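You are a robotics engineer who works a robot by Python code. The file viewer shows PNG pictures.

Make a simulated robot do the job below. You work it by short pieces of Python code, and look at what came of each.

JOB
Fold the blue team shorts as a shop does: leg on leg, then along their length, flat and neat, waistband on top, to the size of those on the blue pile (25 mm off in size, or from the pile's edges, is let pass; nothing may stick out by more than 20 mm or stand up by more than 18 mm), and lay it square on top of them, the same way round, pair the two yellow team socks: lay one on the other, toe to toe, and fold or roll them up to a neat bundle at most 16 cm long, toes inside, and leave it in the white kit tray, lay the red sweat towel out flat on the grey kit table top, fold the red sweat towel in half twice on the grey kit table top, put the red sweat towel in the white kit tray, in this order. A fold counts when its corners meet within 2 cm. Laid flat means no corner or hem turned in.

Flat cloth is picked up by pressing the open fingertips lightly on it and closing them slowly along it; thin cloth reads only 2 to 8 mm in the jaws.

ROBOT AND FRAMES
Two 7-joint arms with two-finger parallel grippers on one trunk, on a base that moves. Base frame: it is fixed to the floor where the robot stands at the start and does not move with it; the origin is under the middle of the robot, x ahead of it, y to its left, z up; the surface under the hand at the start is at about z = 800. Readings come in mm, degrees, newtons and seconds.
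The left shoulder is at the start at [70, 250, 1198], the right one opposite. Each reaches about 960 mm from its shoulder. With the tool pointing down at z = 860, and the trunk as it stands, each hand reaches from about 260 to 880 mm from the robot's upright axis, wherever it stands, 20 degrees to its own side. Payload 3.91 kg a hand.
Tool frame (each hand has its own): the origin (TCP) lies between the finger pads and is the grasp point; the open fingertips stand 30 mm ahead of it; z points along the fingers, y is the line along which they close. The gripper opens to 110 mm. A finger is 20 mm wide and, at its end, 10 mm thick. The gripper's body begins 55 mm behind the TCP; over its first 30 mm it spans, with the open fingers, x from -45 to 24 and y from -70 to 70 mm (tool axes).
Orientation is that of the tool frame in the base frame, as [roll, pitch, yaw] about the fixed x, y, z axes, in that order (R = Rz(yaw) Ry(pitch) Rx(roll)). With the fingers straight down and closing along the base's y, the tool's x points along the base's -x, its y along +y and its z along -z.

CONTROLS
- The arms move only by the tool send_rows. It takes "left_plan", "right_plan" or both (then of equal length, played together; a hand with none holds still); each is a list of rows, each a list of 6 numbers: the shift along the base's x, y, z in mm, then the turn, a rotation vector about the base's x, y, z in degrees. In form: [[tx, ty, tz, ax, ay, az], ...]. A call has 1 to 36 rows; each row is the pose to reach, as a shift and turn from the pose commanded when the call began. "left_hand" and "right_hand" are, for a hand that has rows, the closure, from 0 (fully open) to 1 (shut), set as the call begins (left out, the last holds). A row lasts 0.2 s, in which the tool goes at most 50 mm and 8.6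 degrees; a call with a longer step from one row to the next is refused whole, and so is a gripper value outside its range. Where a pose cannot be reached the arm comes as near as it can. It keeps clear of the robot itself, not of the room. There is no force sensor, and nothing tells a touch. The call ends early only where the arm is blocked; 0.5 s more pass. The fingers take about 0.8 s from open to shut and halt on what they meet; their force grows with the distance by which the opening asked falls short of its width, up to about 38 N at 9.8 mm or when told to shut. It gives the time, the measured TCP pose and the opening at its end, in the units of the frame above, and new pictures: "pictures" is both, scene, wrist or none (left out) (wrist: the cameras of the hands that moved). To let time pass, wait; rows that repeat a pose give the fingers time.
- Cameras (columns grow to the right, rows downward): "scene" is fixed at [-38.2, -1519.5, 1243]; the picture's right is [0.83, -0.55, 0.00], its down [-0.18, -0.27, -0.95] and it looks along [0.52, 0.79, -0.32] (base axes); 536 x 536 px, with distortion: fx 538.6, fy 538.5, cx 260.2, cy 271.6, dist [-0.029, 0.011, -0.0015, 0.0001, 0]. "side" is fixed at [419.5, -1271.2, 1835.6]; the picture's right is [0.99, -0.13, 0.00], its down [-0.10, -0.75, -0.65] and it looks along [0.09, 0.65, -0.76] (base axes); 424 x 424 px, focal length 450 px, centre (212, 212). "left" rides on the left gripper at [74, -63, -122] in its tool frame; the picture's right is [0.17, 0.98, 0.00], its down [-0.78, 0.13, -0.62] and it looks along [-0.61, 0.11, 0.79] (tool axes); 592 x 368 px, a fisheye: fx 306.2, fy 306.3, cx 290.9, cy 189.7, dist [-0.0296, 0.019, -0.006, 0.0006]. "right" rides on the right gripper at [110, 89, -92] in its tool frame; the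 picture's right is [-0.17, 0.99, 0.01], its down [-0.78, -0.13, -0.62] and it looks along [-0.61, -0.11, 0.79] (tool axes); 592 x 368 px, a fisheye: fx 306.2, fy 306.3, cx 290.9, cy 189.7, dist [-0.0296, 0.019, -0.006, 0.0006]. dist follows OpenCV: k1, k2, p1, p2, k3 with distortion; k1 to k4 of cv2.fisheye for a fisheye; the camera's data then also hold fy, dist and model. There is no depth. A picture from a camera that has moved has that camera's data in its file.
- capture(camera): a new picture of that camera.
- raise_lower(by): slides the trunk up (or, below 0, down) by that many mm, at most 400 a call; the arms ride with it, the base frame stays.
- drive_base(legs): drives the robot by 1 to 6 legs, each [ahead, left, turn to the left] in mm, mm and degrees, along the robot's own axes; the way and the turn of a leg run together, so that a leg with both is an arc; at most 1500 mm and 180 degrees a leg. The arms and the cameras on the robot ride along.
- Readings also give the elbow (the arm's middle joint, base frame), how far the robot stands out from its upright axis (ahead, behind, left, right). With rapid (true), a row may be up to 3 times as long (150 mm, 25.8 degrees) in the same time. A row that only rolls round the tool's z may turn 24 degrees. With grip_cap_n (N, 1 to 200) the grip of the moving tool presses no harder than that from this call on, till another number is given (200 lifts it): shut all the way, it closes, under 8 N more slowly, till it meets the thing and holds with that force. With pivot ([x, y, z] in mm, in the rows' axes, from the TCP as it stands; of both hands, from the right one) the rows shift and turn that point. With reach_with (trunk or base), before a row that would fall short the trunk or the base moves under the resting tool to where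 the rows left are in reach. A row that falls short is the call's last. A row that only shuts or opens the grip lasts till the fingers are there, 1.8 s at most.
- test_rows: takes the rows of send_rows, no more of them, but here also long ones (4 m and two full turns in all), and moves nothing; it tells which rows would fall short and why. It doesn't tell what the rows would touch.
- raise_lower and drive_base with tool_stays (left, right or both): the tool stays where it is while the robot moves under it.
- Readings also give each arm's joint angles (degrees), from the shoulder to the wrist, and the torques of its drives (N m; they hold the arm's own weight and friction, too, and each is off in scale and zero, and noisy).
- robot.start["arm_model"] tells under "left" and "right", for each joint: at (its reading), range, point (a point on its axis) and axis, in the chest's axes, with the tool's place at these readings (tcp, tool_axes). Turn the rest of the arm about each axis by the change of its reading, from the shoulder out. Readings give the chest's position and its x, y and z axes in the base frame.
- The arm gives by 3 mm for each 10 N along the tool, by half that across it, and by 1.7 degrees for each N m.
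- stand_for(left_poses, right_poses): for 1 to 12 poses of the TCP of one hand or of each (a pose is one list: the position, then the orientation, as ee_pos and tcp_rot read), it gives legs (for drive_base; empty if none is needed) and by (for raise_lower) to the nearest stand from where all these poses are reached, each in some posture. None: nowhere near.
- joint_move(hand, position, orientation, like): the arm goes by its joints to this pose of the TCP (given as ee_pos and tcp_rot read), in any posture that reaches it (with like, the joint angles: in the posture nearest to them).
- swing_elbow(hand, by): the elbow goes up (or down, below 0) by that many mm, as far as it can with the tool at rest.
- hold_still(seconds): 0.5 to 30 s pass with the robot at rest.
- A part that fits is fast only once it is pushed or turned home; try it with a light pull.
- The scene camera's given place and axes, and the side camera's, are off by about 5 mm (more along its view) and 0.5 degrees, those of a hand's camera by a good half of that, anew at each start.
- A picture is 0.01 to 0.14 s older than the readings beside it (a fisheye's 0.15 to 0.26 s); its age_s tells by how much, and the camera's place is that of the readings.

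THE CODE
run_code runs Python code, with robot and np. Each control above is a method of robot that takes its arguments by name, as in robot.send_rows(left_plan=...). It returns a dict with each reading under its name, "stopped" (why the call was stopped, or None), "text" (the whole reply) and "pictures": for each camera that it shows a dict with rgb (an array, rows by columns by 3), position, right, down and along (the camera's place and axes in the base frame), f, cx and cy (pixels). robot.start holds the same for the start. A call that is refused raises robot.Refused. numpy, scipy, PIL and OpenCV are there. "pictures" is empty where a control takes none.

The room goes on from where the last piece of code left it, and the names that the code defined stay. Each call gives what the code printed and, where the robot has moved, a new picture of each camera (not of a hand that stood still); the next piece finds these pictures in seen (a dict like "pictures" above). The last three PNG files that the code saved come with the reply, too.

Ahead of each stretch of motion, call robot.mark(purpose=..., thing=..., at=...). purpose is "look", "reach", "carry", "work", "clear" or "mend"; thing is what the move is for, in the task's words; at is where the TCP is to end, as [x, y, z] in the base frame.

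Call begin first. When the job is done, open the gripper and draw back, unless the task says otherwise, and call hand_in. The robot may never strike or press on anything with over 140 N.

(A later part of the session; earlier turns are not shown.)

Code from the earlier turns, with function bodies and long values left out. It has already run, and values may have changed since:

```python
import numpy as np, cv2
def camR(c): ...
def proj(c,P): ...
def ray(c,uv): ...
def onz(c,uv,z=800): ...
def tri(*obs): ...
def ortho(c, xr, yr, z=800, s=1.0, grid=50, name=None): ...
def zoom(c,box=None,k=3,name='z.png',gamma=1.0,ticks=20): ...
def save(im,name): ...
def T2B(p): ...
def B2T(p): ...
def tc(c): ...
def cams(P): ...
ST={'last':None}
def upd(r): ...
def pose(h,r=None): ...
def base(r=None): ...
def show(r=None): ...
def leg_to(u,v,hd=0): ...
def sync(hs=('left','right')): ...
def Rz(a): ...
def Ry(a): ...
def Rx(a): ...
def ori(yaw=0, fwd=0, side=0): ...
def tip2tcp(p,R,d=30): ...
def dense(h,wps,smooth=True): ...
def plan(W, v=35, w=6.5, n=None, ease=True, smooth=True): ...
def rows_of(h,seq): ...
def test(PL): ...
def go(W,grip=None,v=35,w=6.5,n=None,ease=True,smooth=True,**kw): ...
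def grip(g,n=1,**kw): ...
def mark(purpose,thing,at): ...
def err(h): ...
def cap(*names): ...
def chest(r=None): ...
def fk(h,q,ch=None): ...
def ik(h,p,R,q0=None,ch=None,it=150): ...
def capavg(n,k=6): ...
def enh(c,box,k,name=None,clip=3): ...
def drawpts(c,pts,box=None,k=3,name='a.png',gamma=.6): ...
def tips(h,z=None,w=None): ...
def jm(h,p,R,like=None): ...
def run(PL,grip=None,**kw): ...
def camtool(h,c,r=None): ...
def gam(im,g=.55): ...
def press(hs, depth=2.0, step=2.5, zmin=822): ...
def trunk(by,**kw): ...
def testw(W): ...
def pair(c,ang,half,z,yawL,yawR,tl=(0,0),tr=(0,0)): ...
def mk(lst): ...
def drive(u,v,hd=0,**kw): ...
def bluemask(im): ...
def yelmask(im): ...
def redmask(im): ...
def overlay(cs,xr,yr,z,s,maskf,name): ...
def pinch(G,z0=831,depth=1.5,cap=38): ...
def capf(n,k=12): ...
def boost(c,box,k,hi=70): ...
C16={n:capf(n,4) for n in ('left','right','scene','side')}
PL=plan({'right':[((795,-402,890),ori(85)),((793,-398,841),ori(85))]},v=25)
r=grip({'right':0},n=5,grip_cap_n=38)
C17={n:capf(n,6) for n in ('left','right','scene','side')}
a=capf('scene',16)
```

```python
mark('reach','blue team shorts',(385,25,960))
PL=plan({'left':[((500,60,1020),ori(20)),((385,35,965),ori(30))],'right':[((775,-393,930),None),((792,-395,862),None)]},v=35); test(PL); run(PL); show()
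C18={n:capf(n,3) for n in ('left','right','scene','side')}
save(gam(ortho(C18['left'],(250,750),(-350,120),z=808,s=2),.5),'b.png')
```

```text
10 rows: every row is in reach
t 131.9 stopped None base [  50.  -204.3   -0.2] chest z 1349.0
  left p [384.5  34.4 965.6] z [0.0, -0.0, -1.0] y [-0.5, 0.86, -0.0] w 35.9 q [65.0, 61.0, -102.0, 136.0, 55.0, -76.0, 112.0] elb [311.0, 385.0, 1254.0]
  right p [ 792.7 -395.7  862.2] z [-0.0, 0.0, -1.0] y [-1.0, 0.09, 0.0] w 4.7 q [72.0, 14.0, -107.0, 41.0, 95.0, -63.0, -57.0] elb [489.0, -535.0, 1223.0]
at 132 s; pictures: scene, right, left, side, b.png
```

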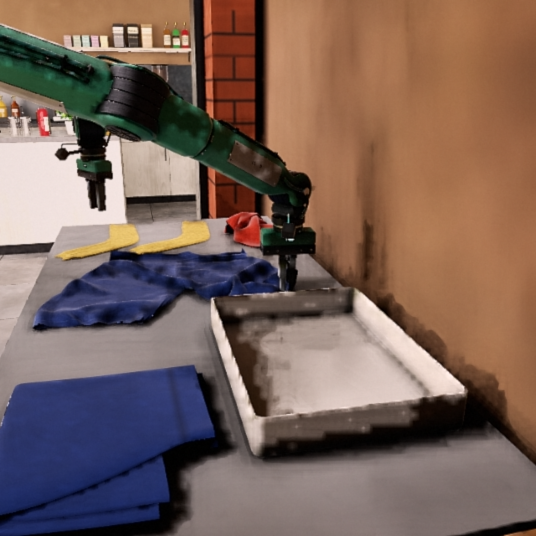

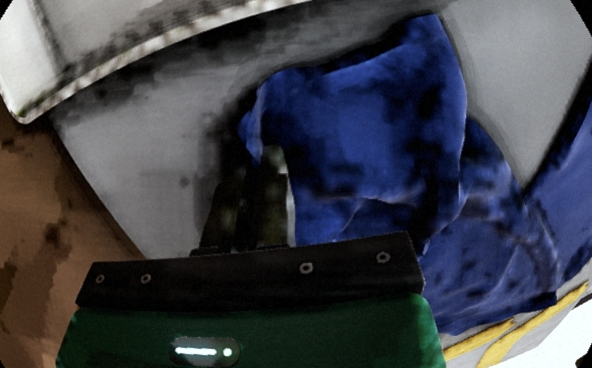

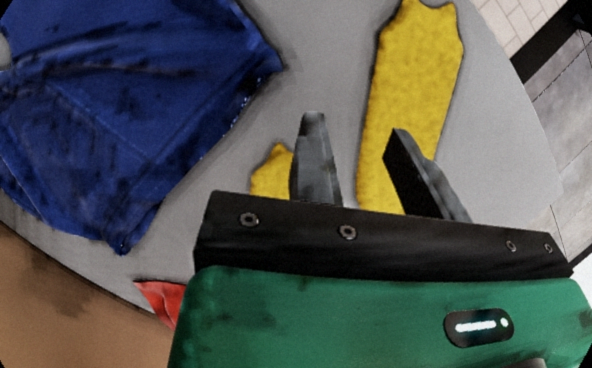

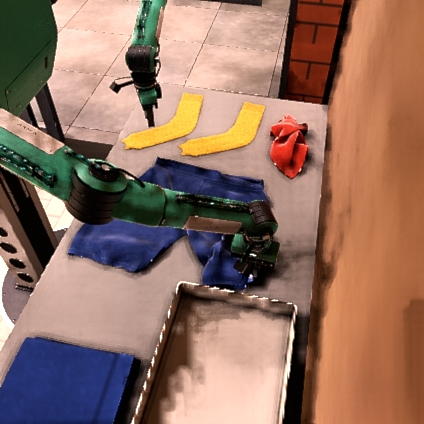

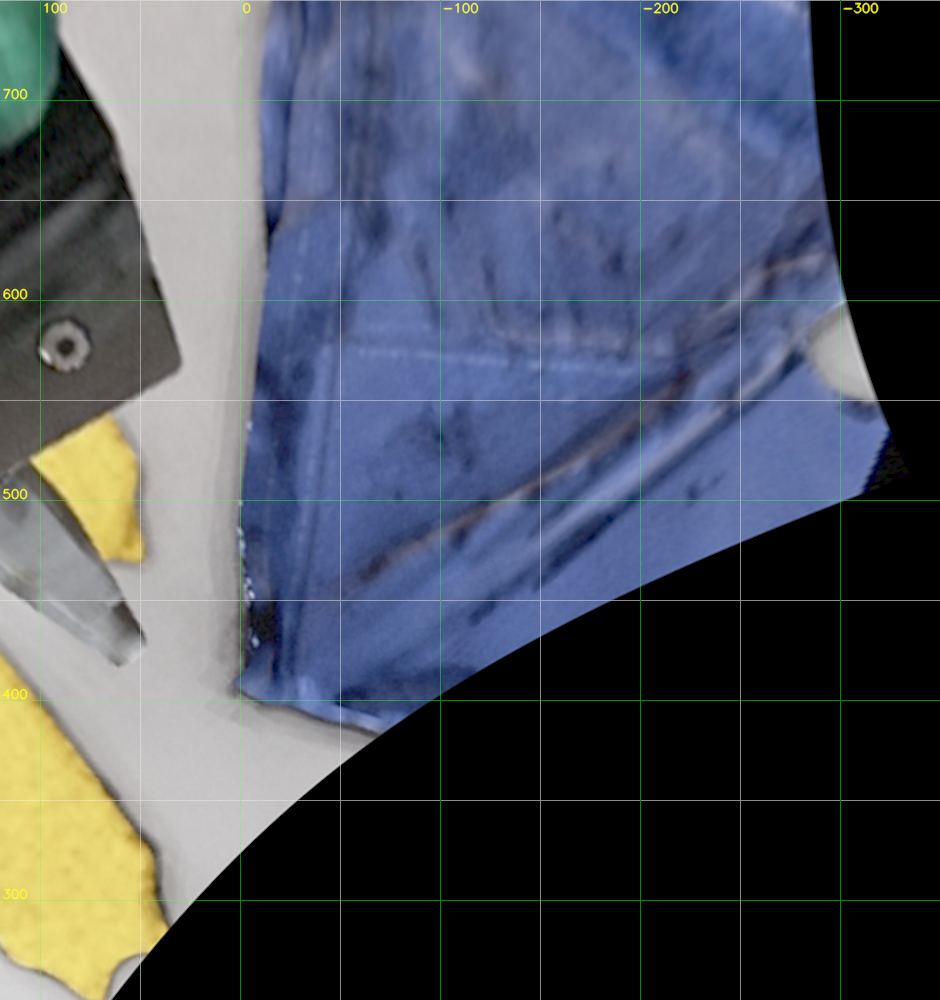

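```python
mark('reach','blue team shorts',(411,-7,829))
PL=plan({'left':[((408,-3,880),ori(48)),((411,-7,845),ori(48)),((411,-7,829),ori(48))]},v=28); test(PL); run(PL,{'left':58}); print(err('left'))
mark('work','blue team shorts',(411,-7,829))
pinch(['left'])
mark('work','blue team shorts',(385,20,845))
go({'left':[((405,0,845),None),((388,17,848),None)],'right':[((792,-395,855),None),((792,-395,848),None)]},v=15); print(err('left'),err('right'),ST['last']['left_gripper_width'],ST['last']['right_gripper_width'])
```

```text
7 rows: every row is in reach
[-0.3 -0.8  2.3]
press {'left': (np.float64(829.0000000000001), array([-0.3, -0.8,  2.3]))}
held {'left': 8.6} {'left': array([ 0. , -1.1,  2.5])}
[ 0.1 -0.9  0.4] [ 0.7 -0.2  0. ] 8.6 4.7
at 141 s; pictures: scene, right, left, side
```

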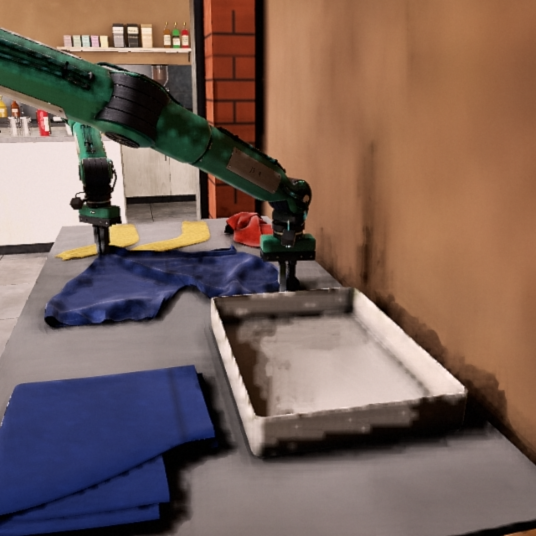

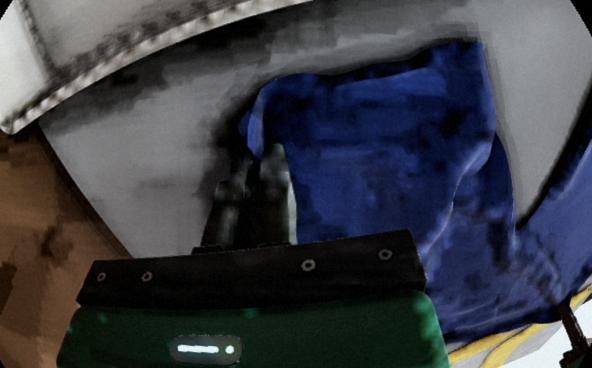

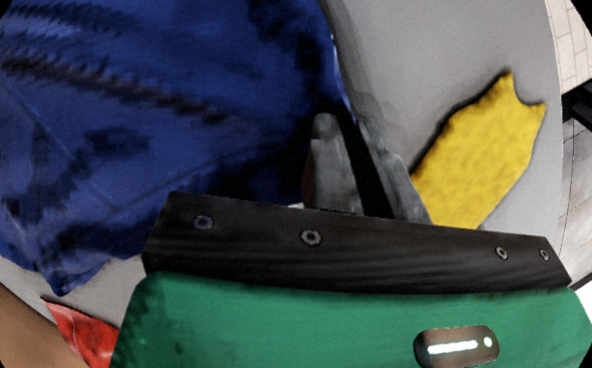

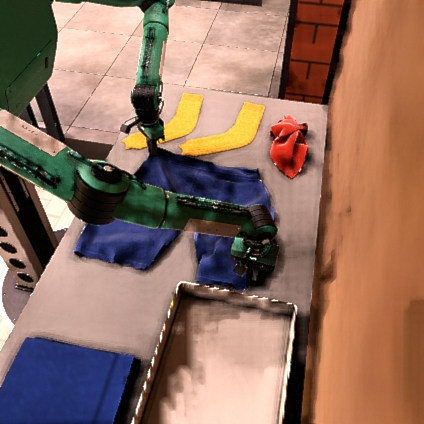

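```python
mark('work','blue team shorts',(370,35,848))
go({'left':[((371,34,848),None)]},v=12); print(err('left'),err('right'),ST['last']['left_gripper_width'],ST['last']['right_gripper_width'],ST['last']['left_joint torques'])
```

```text
[ 1.1 -1.2  0.7] [-0.   0.8  0.1] 9.0 5.1 [13.58, 8.94, 3.37, 4.12, 0.83, -0.98, -0.14]
at 142 s; pictures: scene, left, side
```

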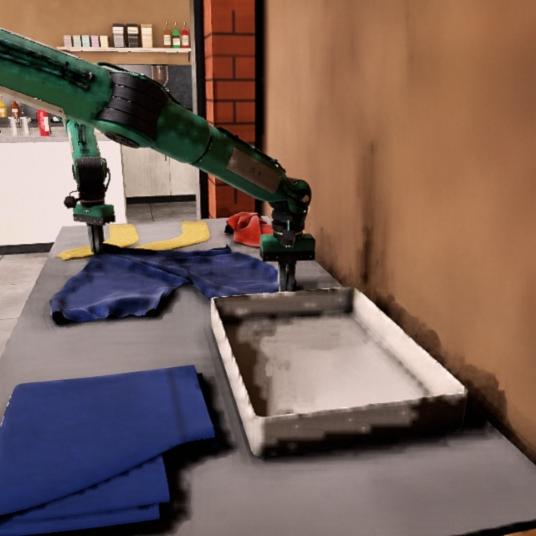

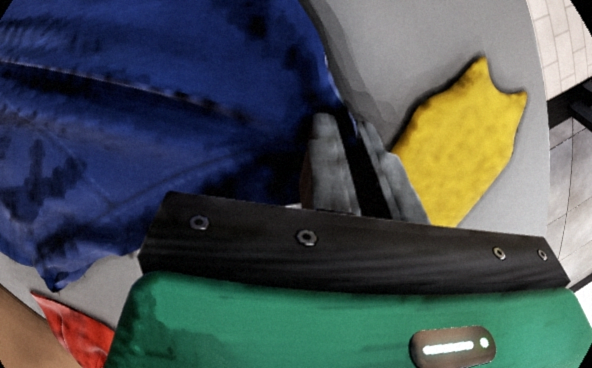

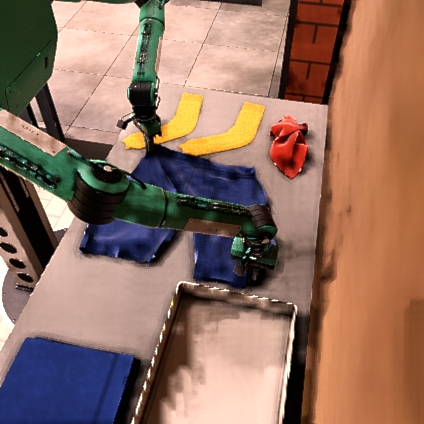

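```python
def force(h,r=None):
    r=r or ST['last']; q=r[h+'_joint angles']; P,Q,pts,axs=fk(h,q,chest(r)); tip=P+25*Q[:,2]
    J=np.cross(axs,tip-pts)/1000; t=np.array(r[h+'_joint torques'])
    return np.round(t[3:],2).tolist()
C19={n:capf(n,3) for n in ('left','right','scene','side')}
save(gam(ortho(C19['side'],(200,900),(-600,150),z=806,s=1.4)),'a.png')
zoom(C19['right'],(220,0,592,340),k=3,name='b.png',gamma=.42)
zoom(C19['scene'],(0,200,330,400),k=4,name='c.png',gamma=.5)
```

```text
at 143 s; pictures: a.png, b.png, c.png
```

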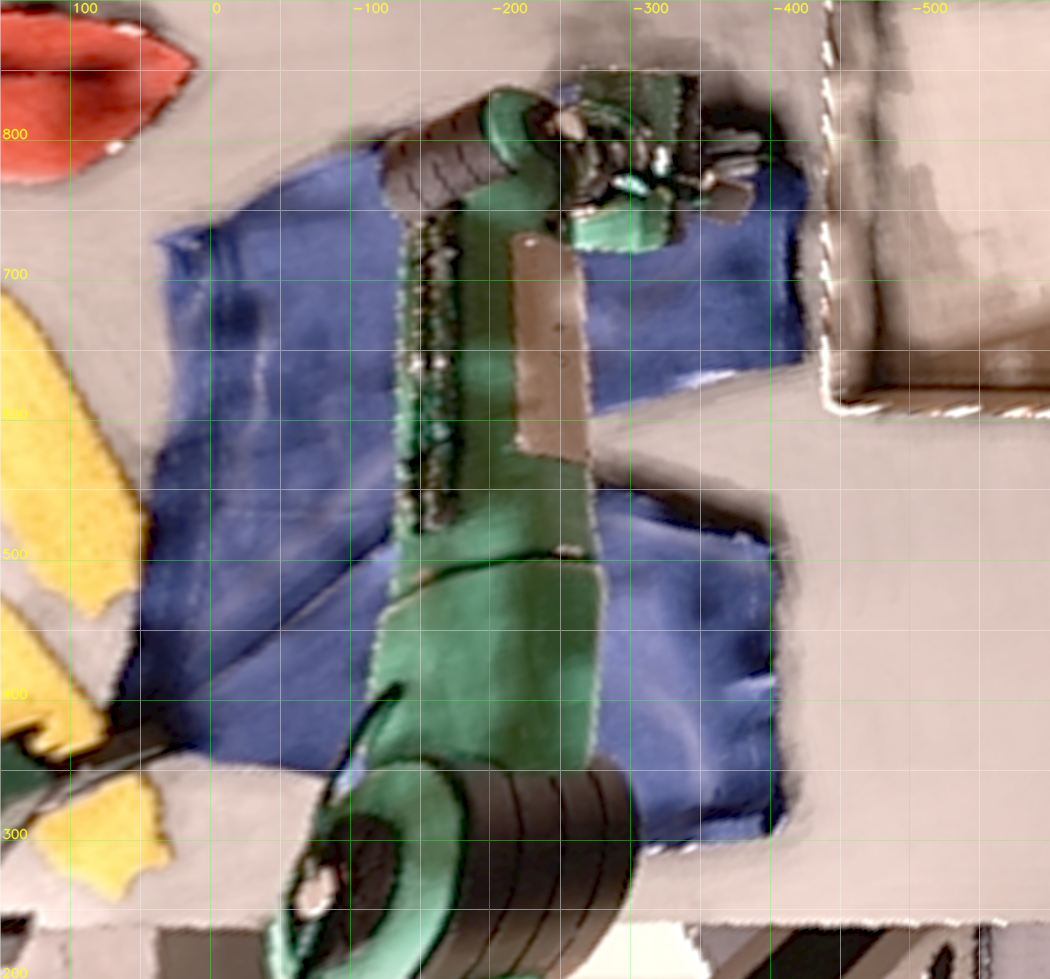

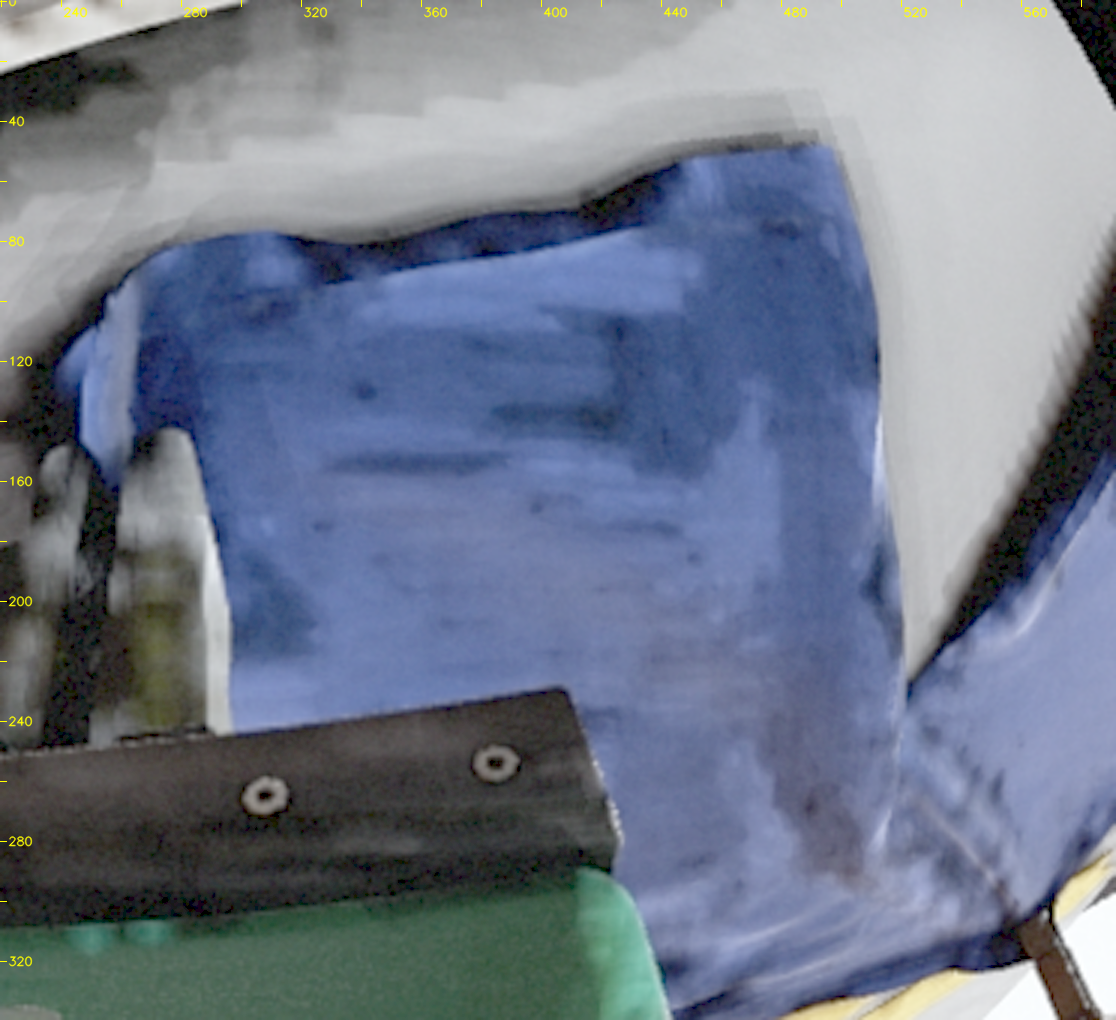

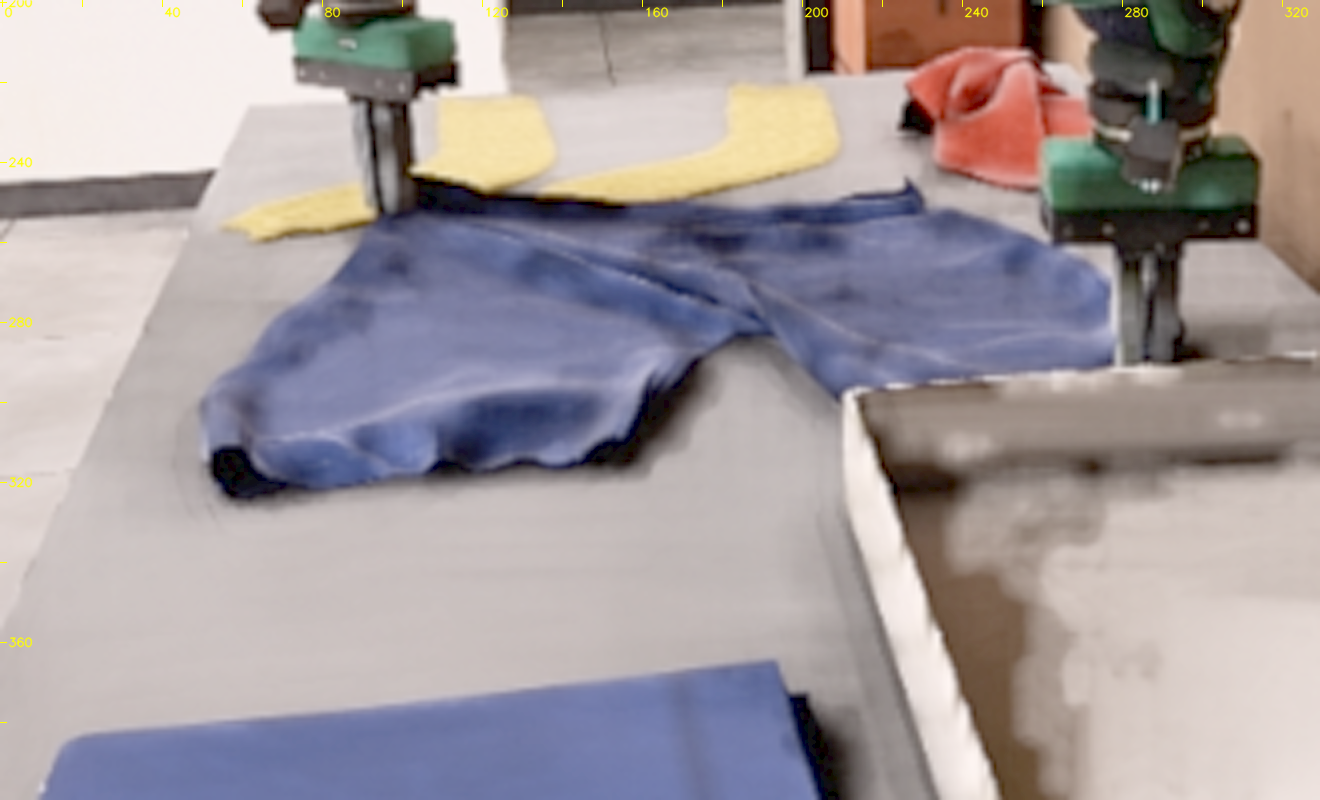

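```python
mark('work','blue team shorts',(722,-402,840))
go({'right':[((778,-392,900),None),((752,-398,858),None),((722,-402,840),None)],'left':[((373,32,842),None),((373,32,838),None),((373,32,836),None)]},v=20)
mark('clear','blue team shorts',(722,-402,900))
grip({'left':36,'right':36},n=2)
mark('reach','blue team shorts',(620,-470,990))
PL=plan({'right':[((722,-404,895),None),((640,-470,985),ori(45))],'left':[((373,32,895),None),((600,70,1010),ori(0))]},v=38); test(PL); run(PL); show()
C20={n:capf(n,3) for n in ('left','right','scene','side')}
save(gam(ortho(C20['right'],(500,900),(-480,-80),z=808,s=2.4),.45),'b.png')
save(gam(ortho(C20['side'],(200,900),(-600,150),z=806,s=1.4)),'a.png')
```

```text
12 rows: every row is in reach
t 149.1 stopped None base [  50.  -204.3   -0.2] chest z 1350.7
  left p [ 600.3   69.4 1009.7] z [-0.01, -0.0, -1.0] y [-0.0, 1.0, -0.0] w 35.5 q [77.0, 53.0, -96.0, 105.0, 78.0, -76.0, 55.0] elb [372.0, 351.0, 1292.0]
  right p [ 640.4 -470.1  984.2] z [-0.0, 0.0, -1.0] y [-0.71, 0.71, 0.0] w 35.9 q [88.0, 45.0, -113.0, 96.0, 86.0, -65.0, 7.0] elb [413.0, -724.0, 1332.0]
at 149 s; pictures: scene, right, left, side, b.png, a.png
```

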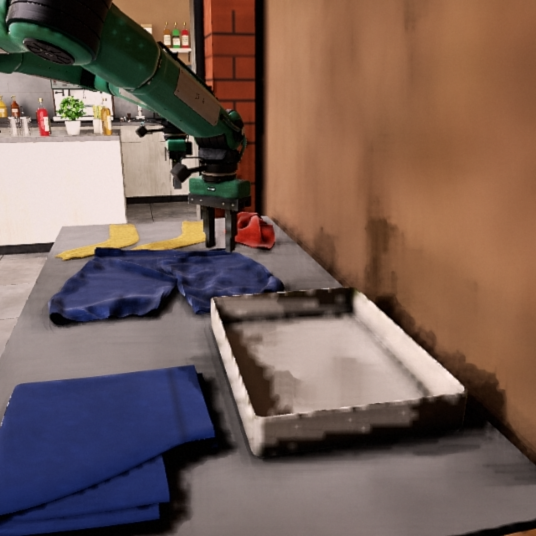

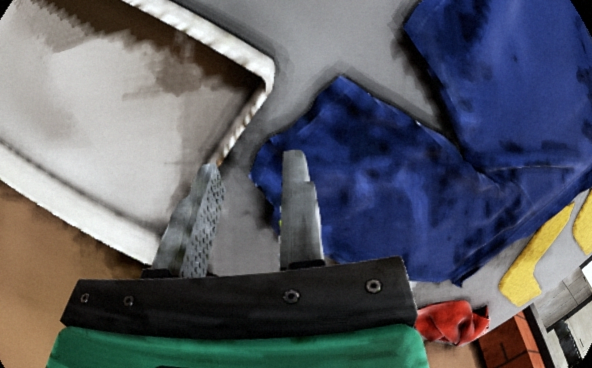

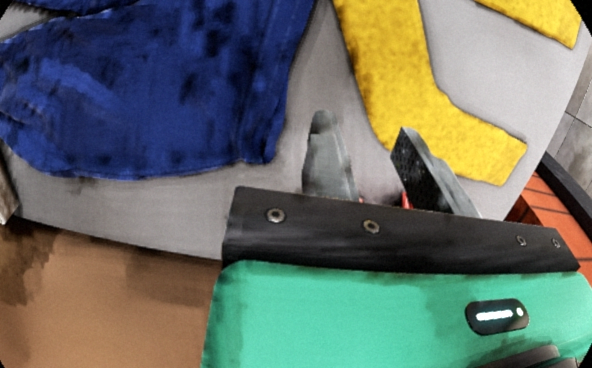

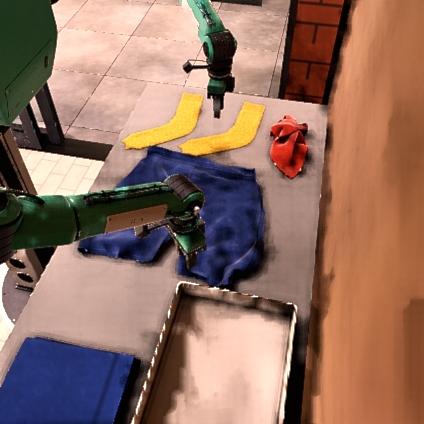

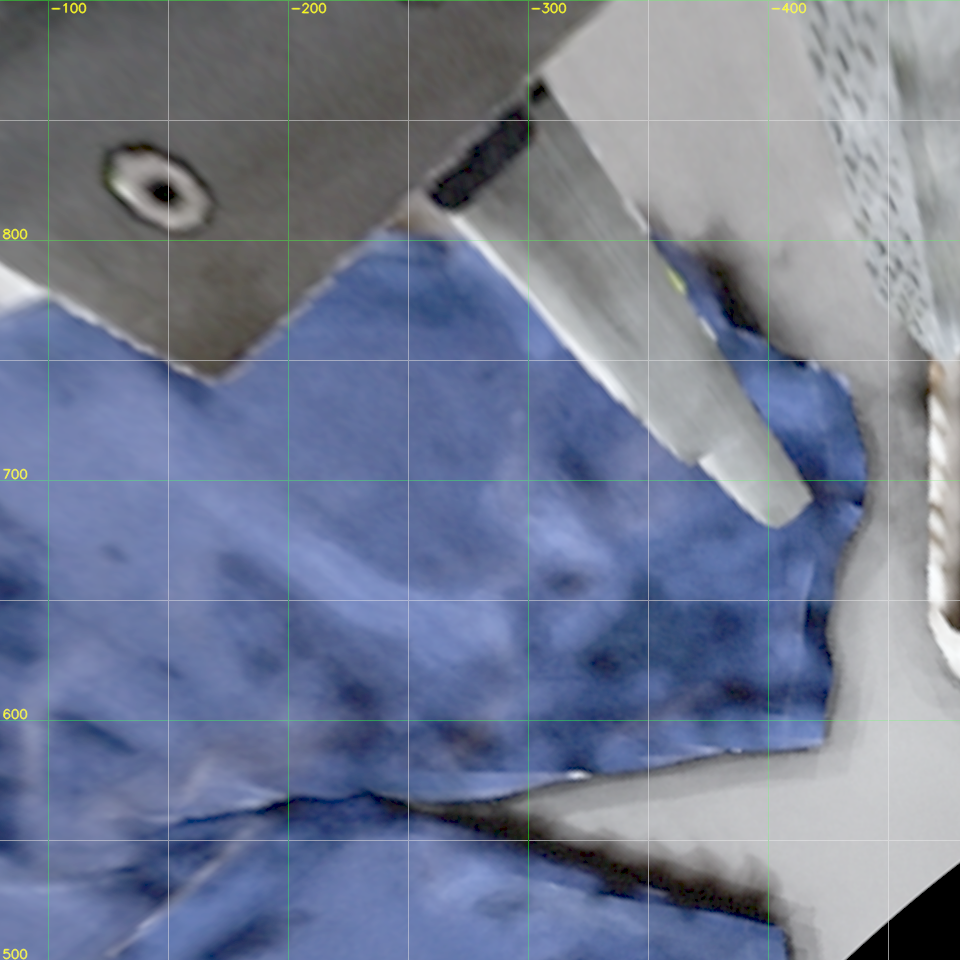

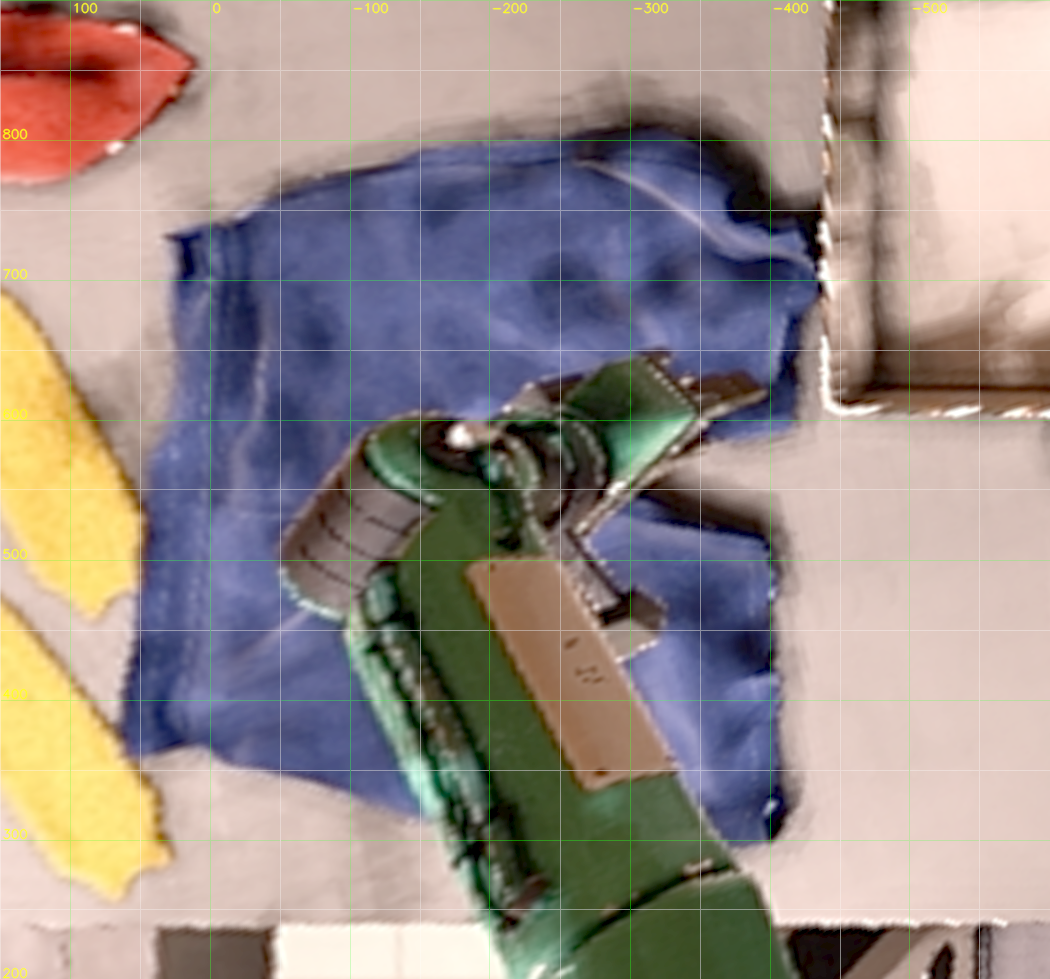

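```python
mark('look','blue team shorts',(790,-490,930))
PL=plan({'right':[((790,-490,930),ori(115))]},v=35,w=8); test(PL); run(PL,{'right':110}); show()
C21={n:capf(n,6) for n in ('right',)}
zoom(C21['right'],(150,60,500,290),k=4,name='a.png',gamma=.42)
zoom(C20['side'],(170,200,290,300),k=8,name='c.png',gamma=.45)
```

```text
11 rows: every row is in reach
t 151.7 stopped None base [  50.  -204.3   -0.2] chest z 1349.8
  left p [ 600.2   70.1 1009.4] z [-0.01, -0.0, -1.0] y [-0.0, 1.0, -0.0] w 35.5 q [78.0, 53.0, -97.0, 105.0, 78.0, -76.0, 55.0] elb [373.0, 351.0, 1295.0]
  right p [ 791.  -490.2  929.3] z [-0.0, 0.0, -1.0] y [-0.91, -0.42, 0.0] w 110.0 q [79.0, 27.0, -108.0, 53.0, 96.0, -66.0, -89.0] elb [474.0, -620.0, 1274.0]
at 152 s; pictures: scene, right, side, a.png, c.png
```

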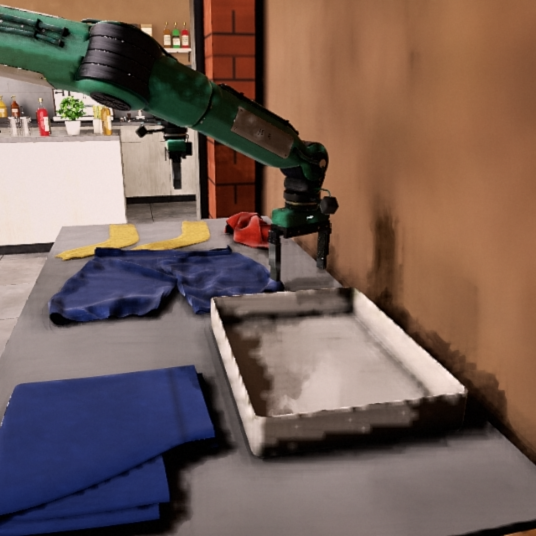

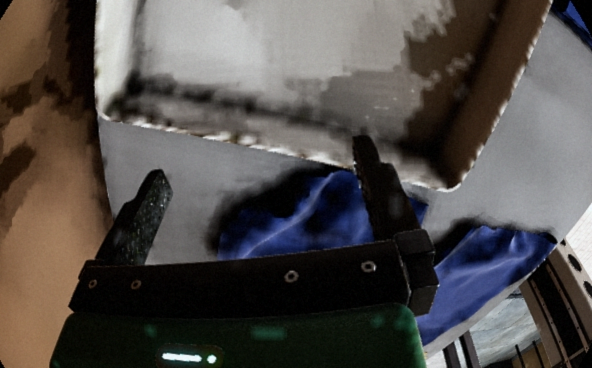

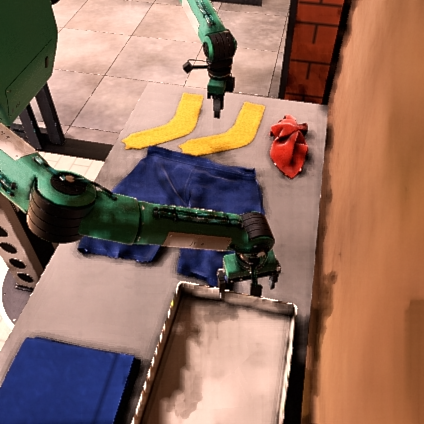

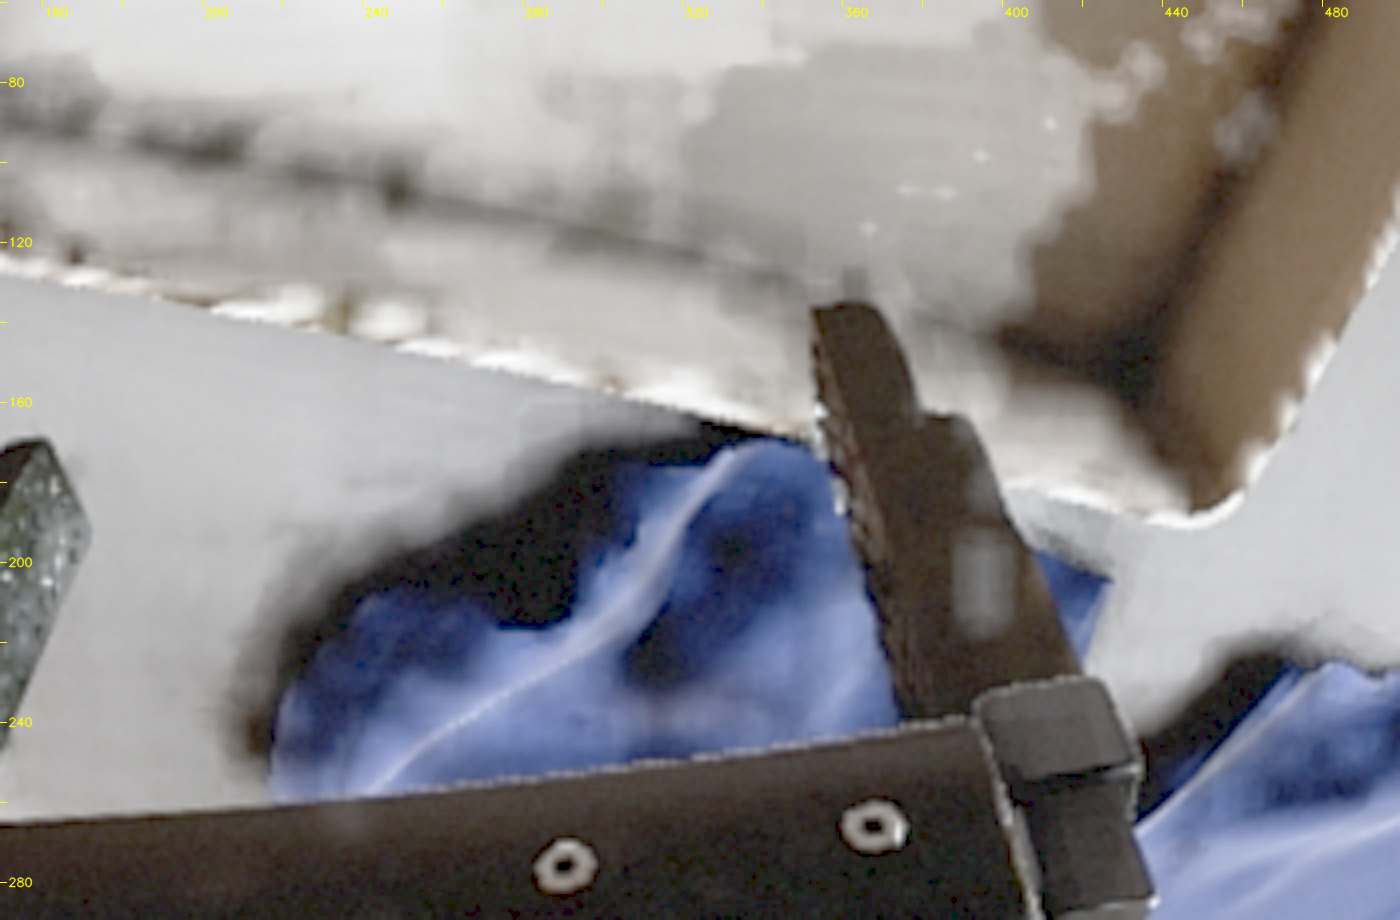

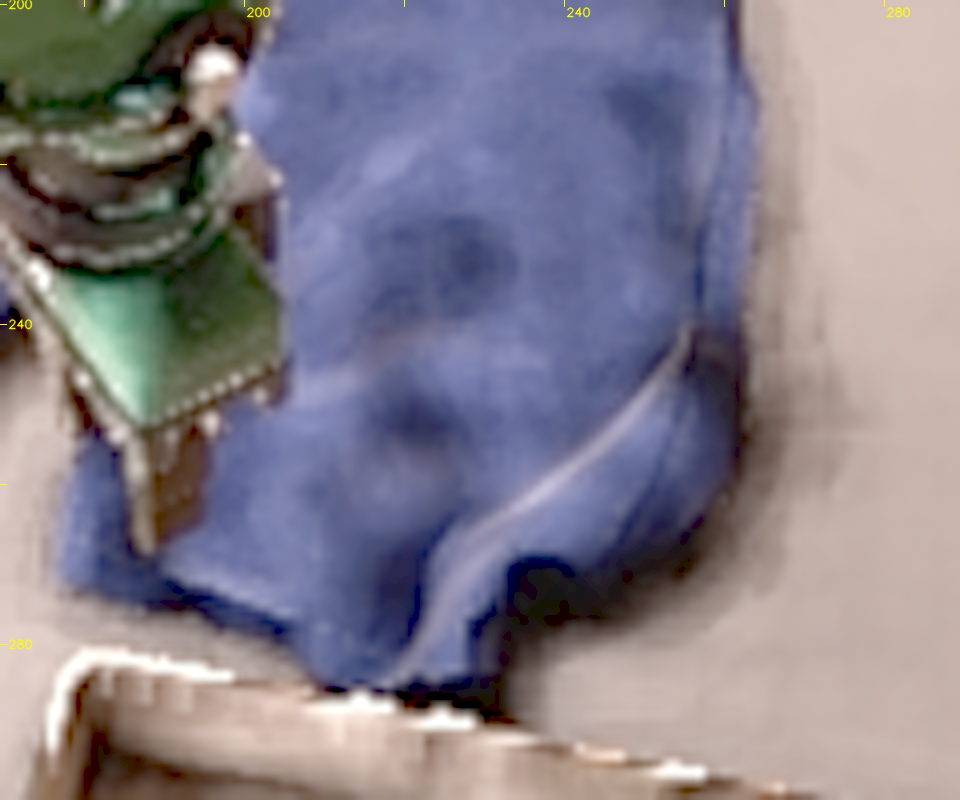

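```python
mark('mend','blue team shorts',(795,-300,832))
PL=plan({'right':[((795,-330,915),ori(95)),((795,-300,870),ori(92)),((795,-300,833),ori(92))]},v=28); test(PL); run(PL,{'right':58}); print(err('right'))
r=grip({'right':0},n=5,grip_cap_n=38); print(r['right_gripper_width'])
if r['right_gripper_width']>1:
    go({'right':[((790,-298,900),None),((720,-290,1030),None)]},v=28)
show()
C22={n:capf(n,6) for n in ('left','right','scene','side')}
save(np.hstack([boost(C22['scene'],(170,170,330,330),5,120),boost(C22['side'],(160,145,320,305),5,120)]),'a.png')
zoom(C22['right'],(150,0,470,290),k=3.6,name='b.png',gamma=.42)
```

```text
11 rows: every row is in reach
[ 2.4  1.1 -1.3]
3.1
t 158.9 stopped None base [  50.  -204.3   -0.2] chest z 1348.7
  left p [ 600.1   70.4 1009.3] z [-0.01, -0.0, -1.0] y [-0.0, 1.0, -0.0] w 35.5 q [78.0, 53.0, -97.0, 106.0, 79.0, -76.0, 55.0] elb [373.0, 351.0, 1295.0]
  right p [ 721.  -289.8 1029.6] z [-0.0, 0.0, -1.0] y [-1.0, -0.03, 0.0] w 3.1 q [90.0, 19.0, -110.0, 76.0, 95.0, -71.0, -36.0] elb [501.0, -568.0, 1343.0]
at 159 s; pictures: scene, right, side, a.png, b.png
```

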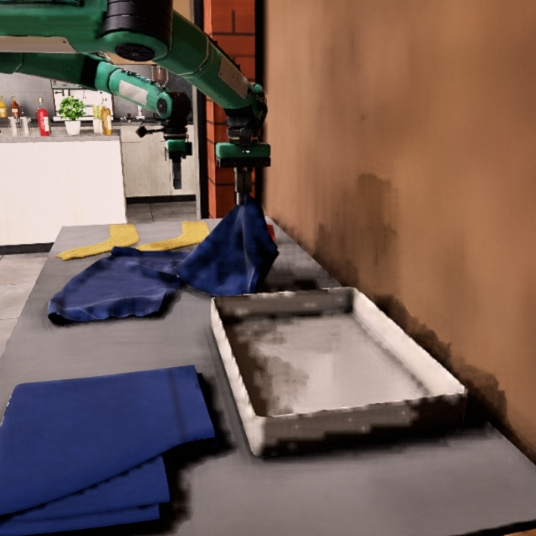

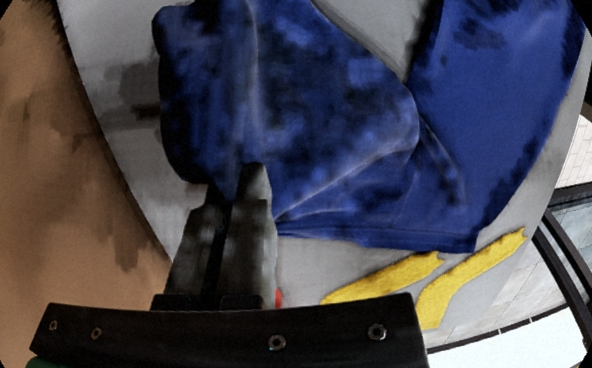

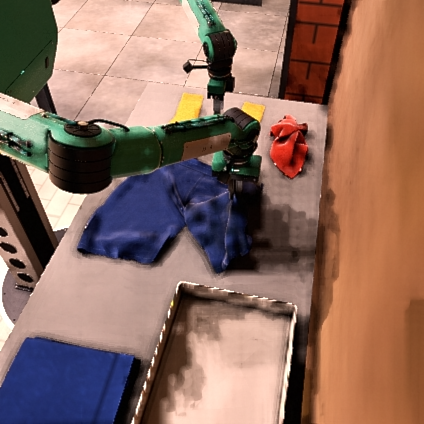

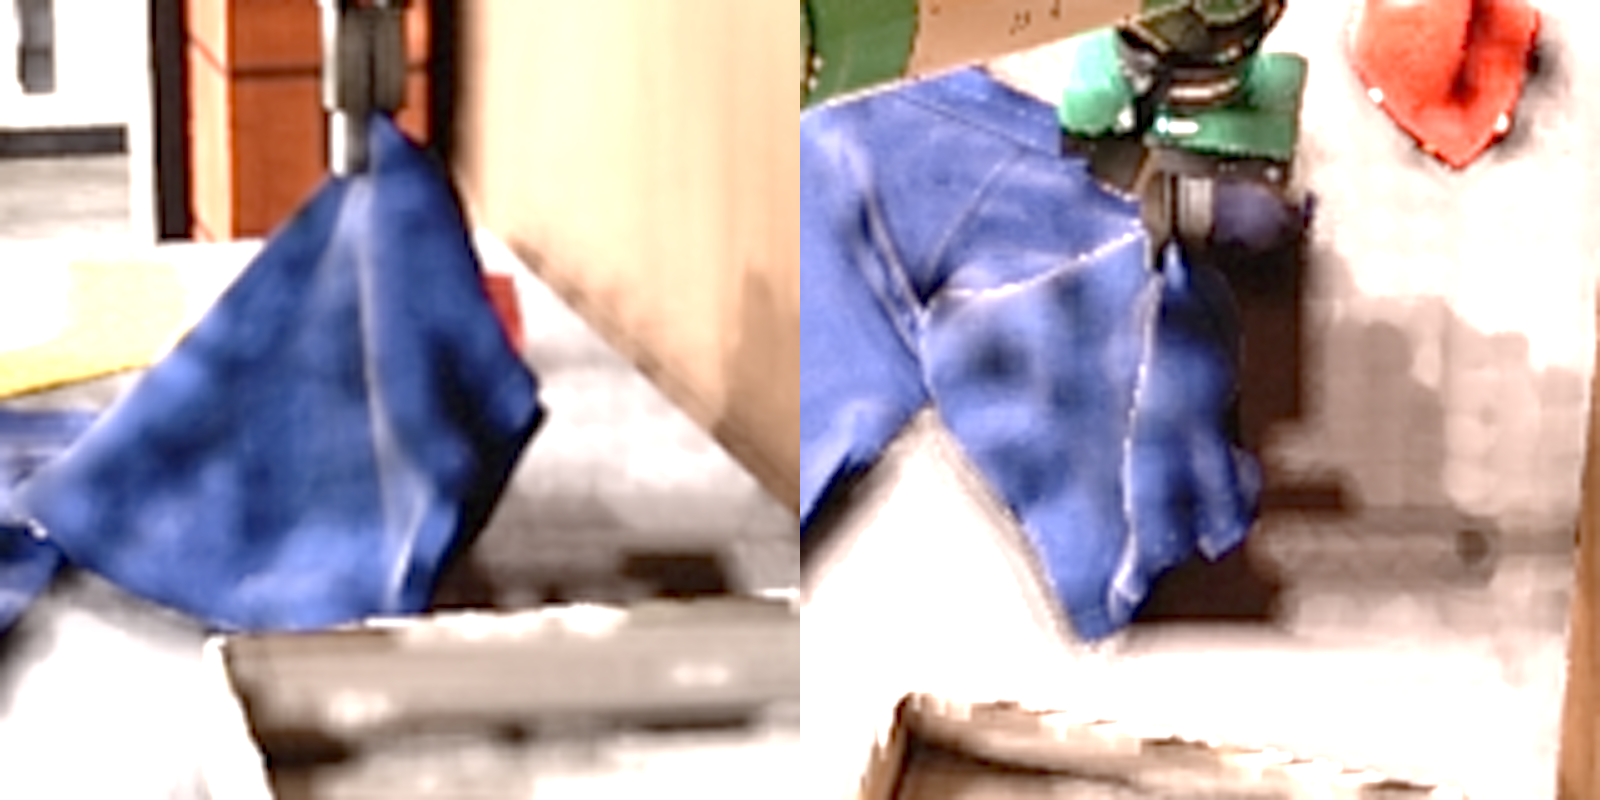

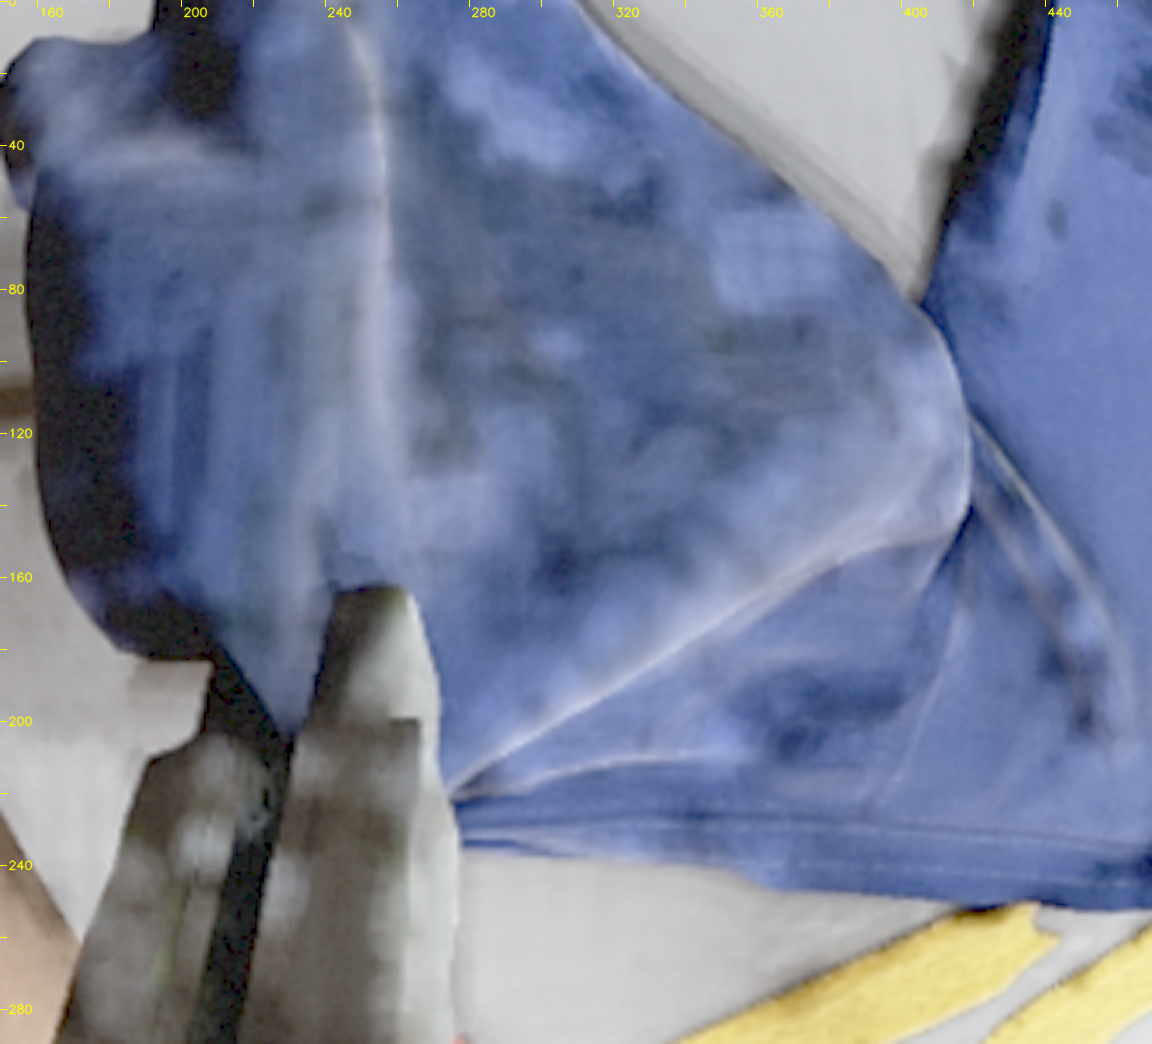

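```python
save(np.hstack([zoom(C22['scene'],(215,190,300,300),9,None,.4,10),zoom(C22['side'],(195,175,280,285),9,None,.4,10)]),'a.png')
print(tri((C22['scene'],(278,252)),(C22['right'],(152,22))))
print(tri((C22['scene'],(278,252)),(C22['side'],(251,245))))
print(tri((C22['scene'],(278,252)),(C22['side'],(251,245)),(C22['right'],(152,30))))
print(tri((C22['scene'],(272,256)),(C22['side'],(243,256)),(C22['right'],(163,11))))
zoom(C22['left'],(0,0,300,220),k=3.5,name='c.png',gamma=.5)
```

```text
(array([ 780.5, -375.9,  915.3]), [1.6, 1.6])
(array([ 781.7, -359.6,  910.5]), [1.8, 1.8])
(array([ 781.6, -367.9,  915.8]), [3.4, 4.4, 3.1])
(array([ 767.9, -385.9,  907.8]), [4.7, 7.6, 8.1])
at 159 s; pictures: a.png, c.png
```

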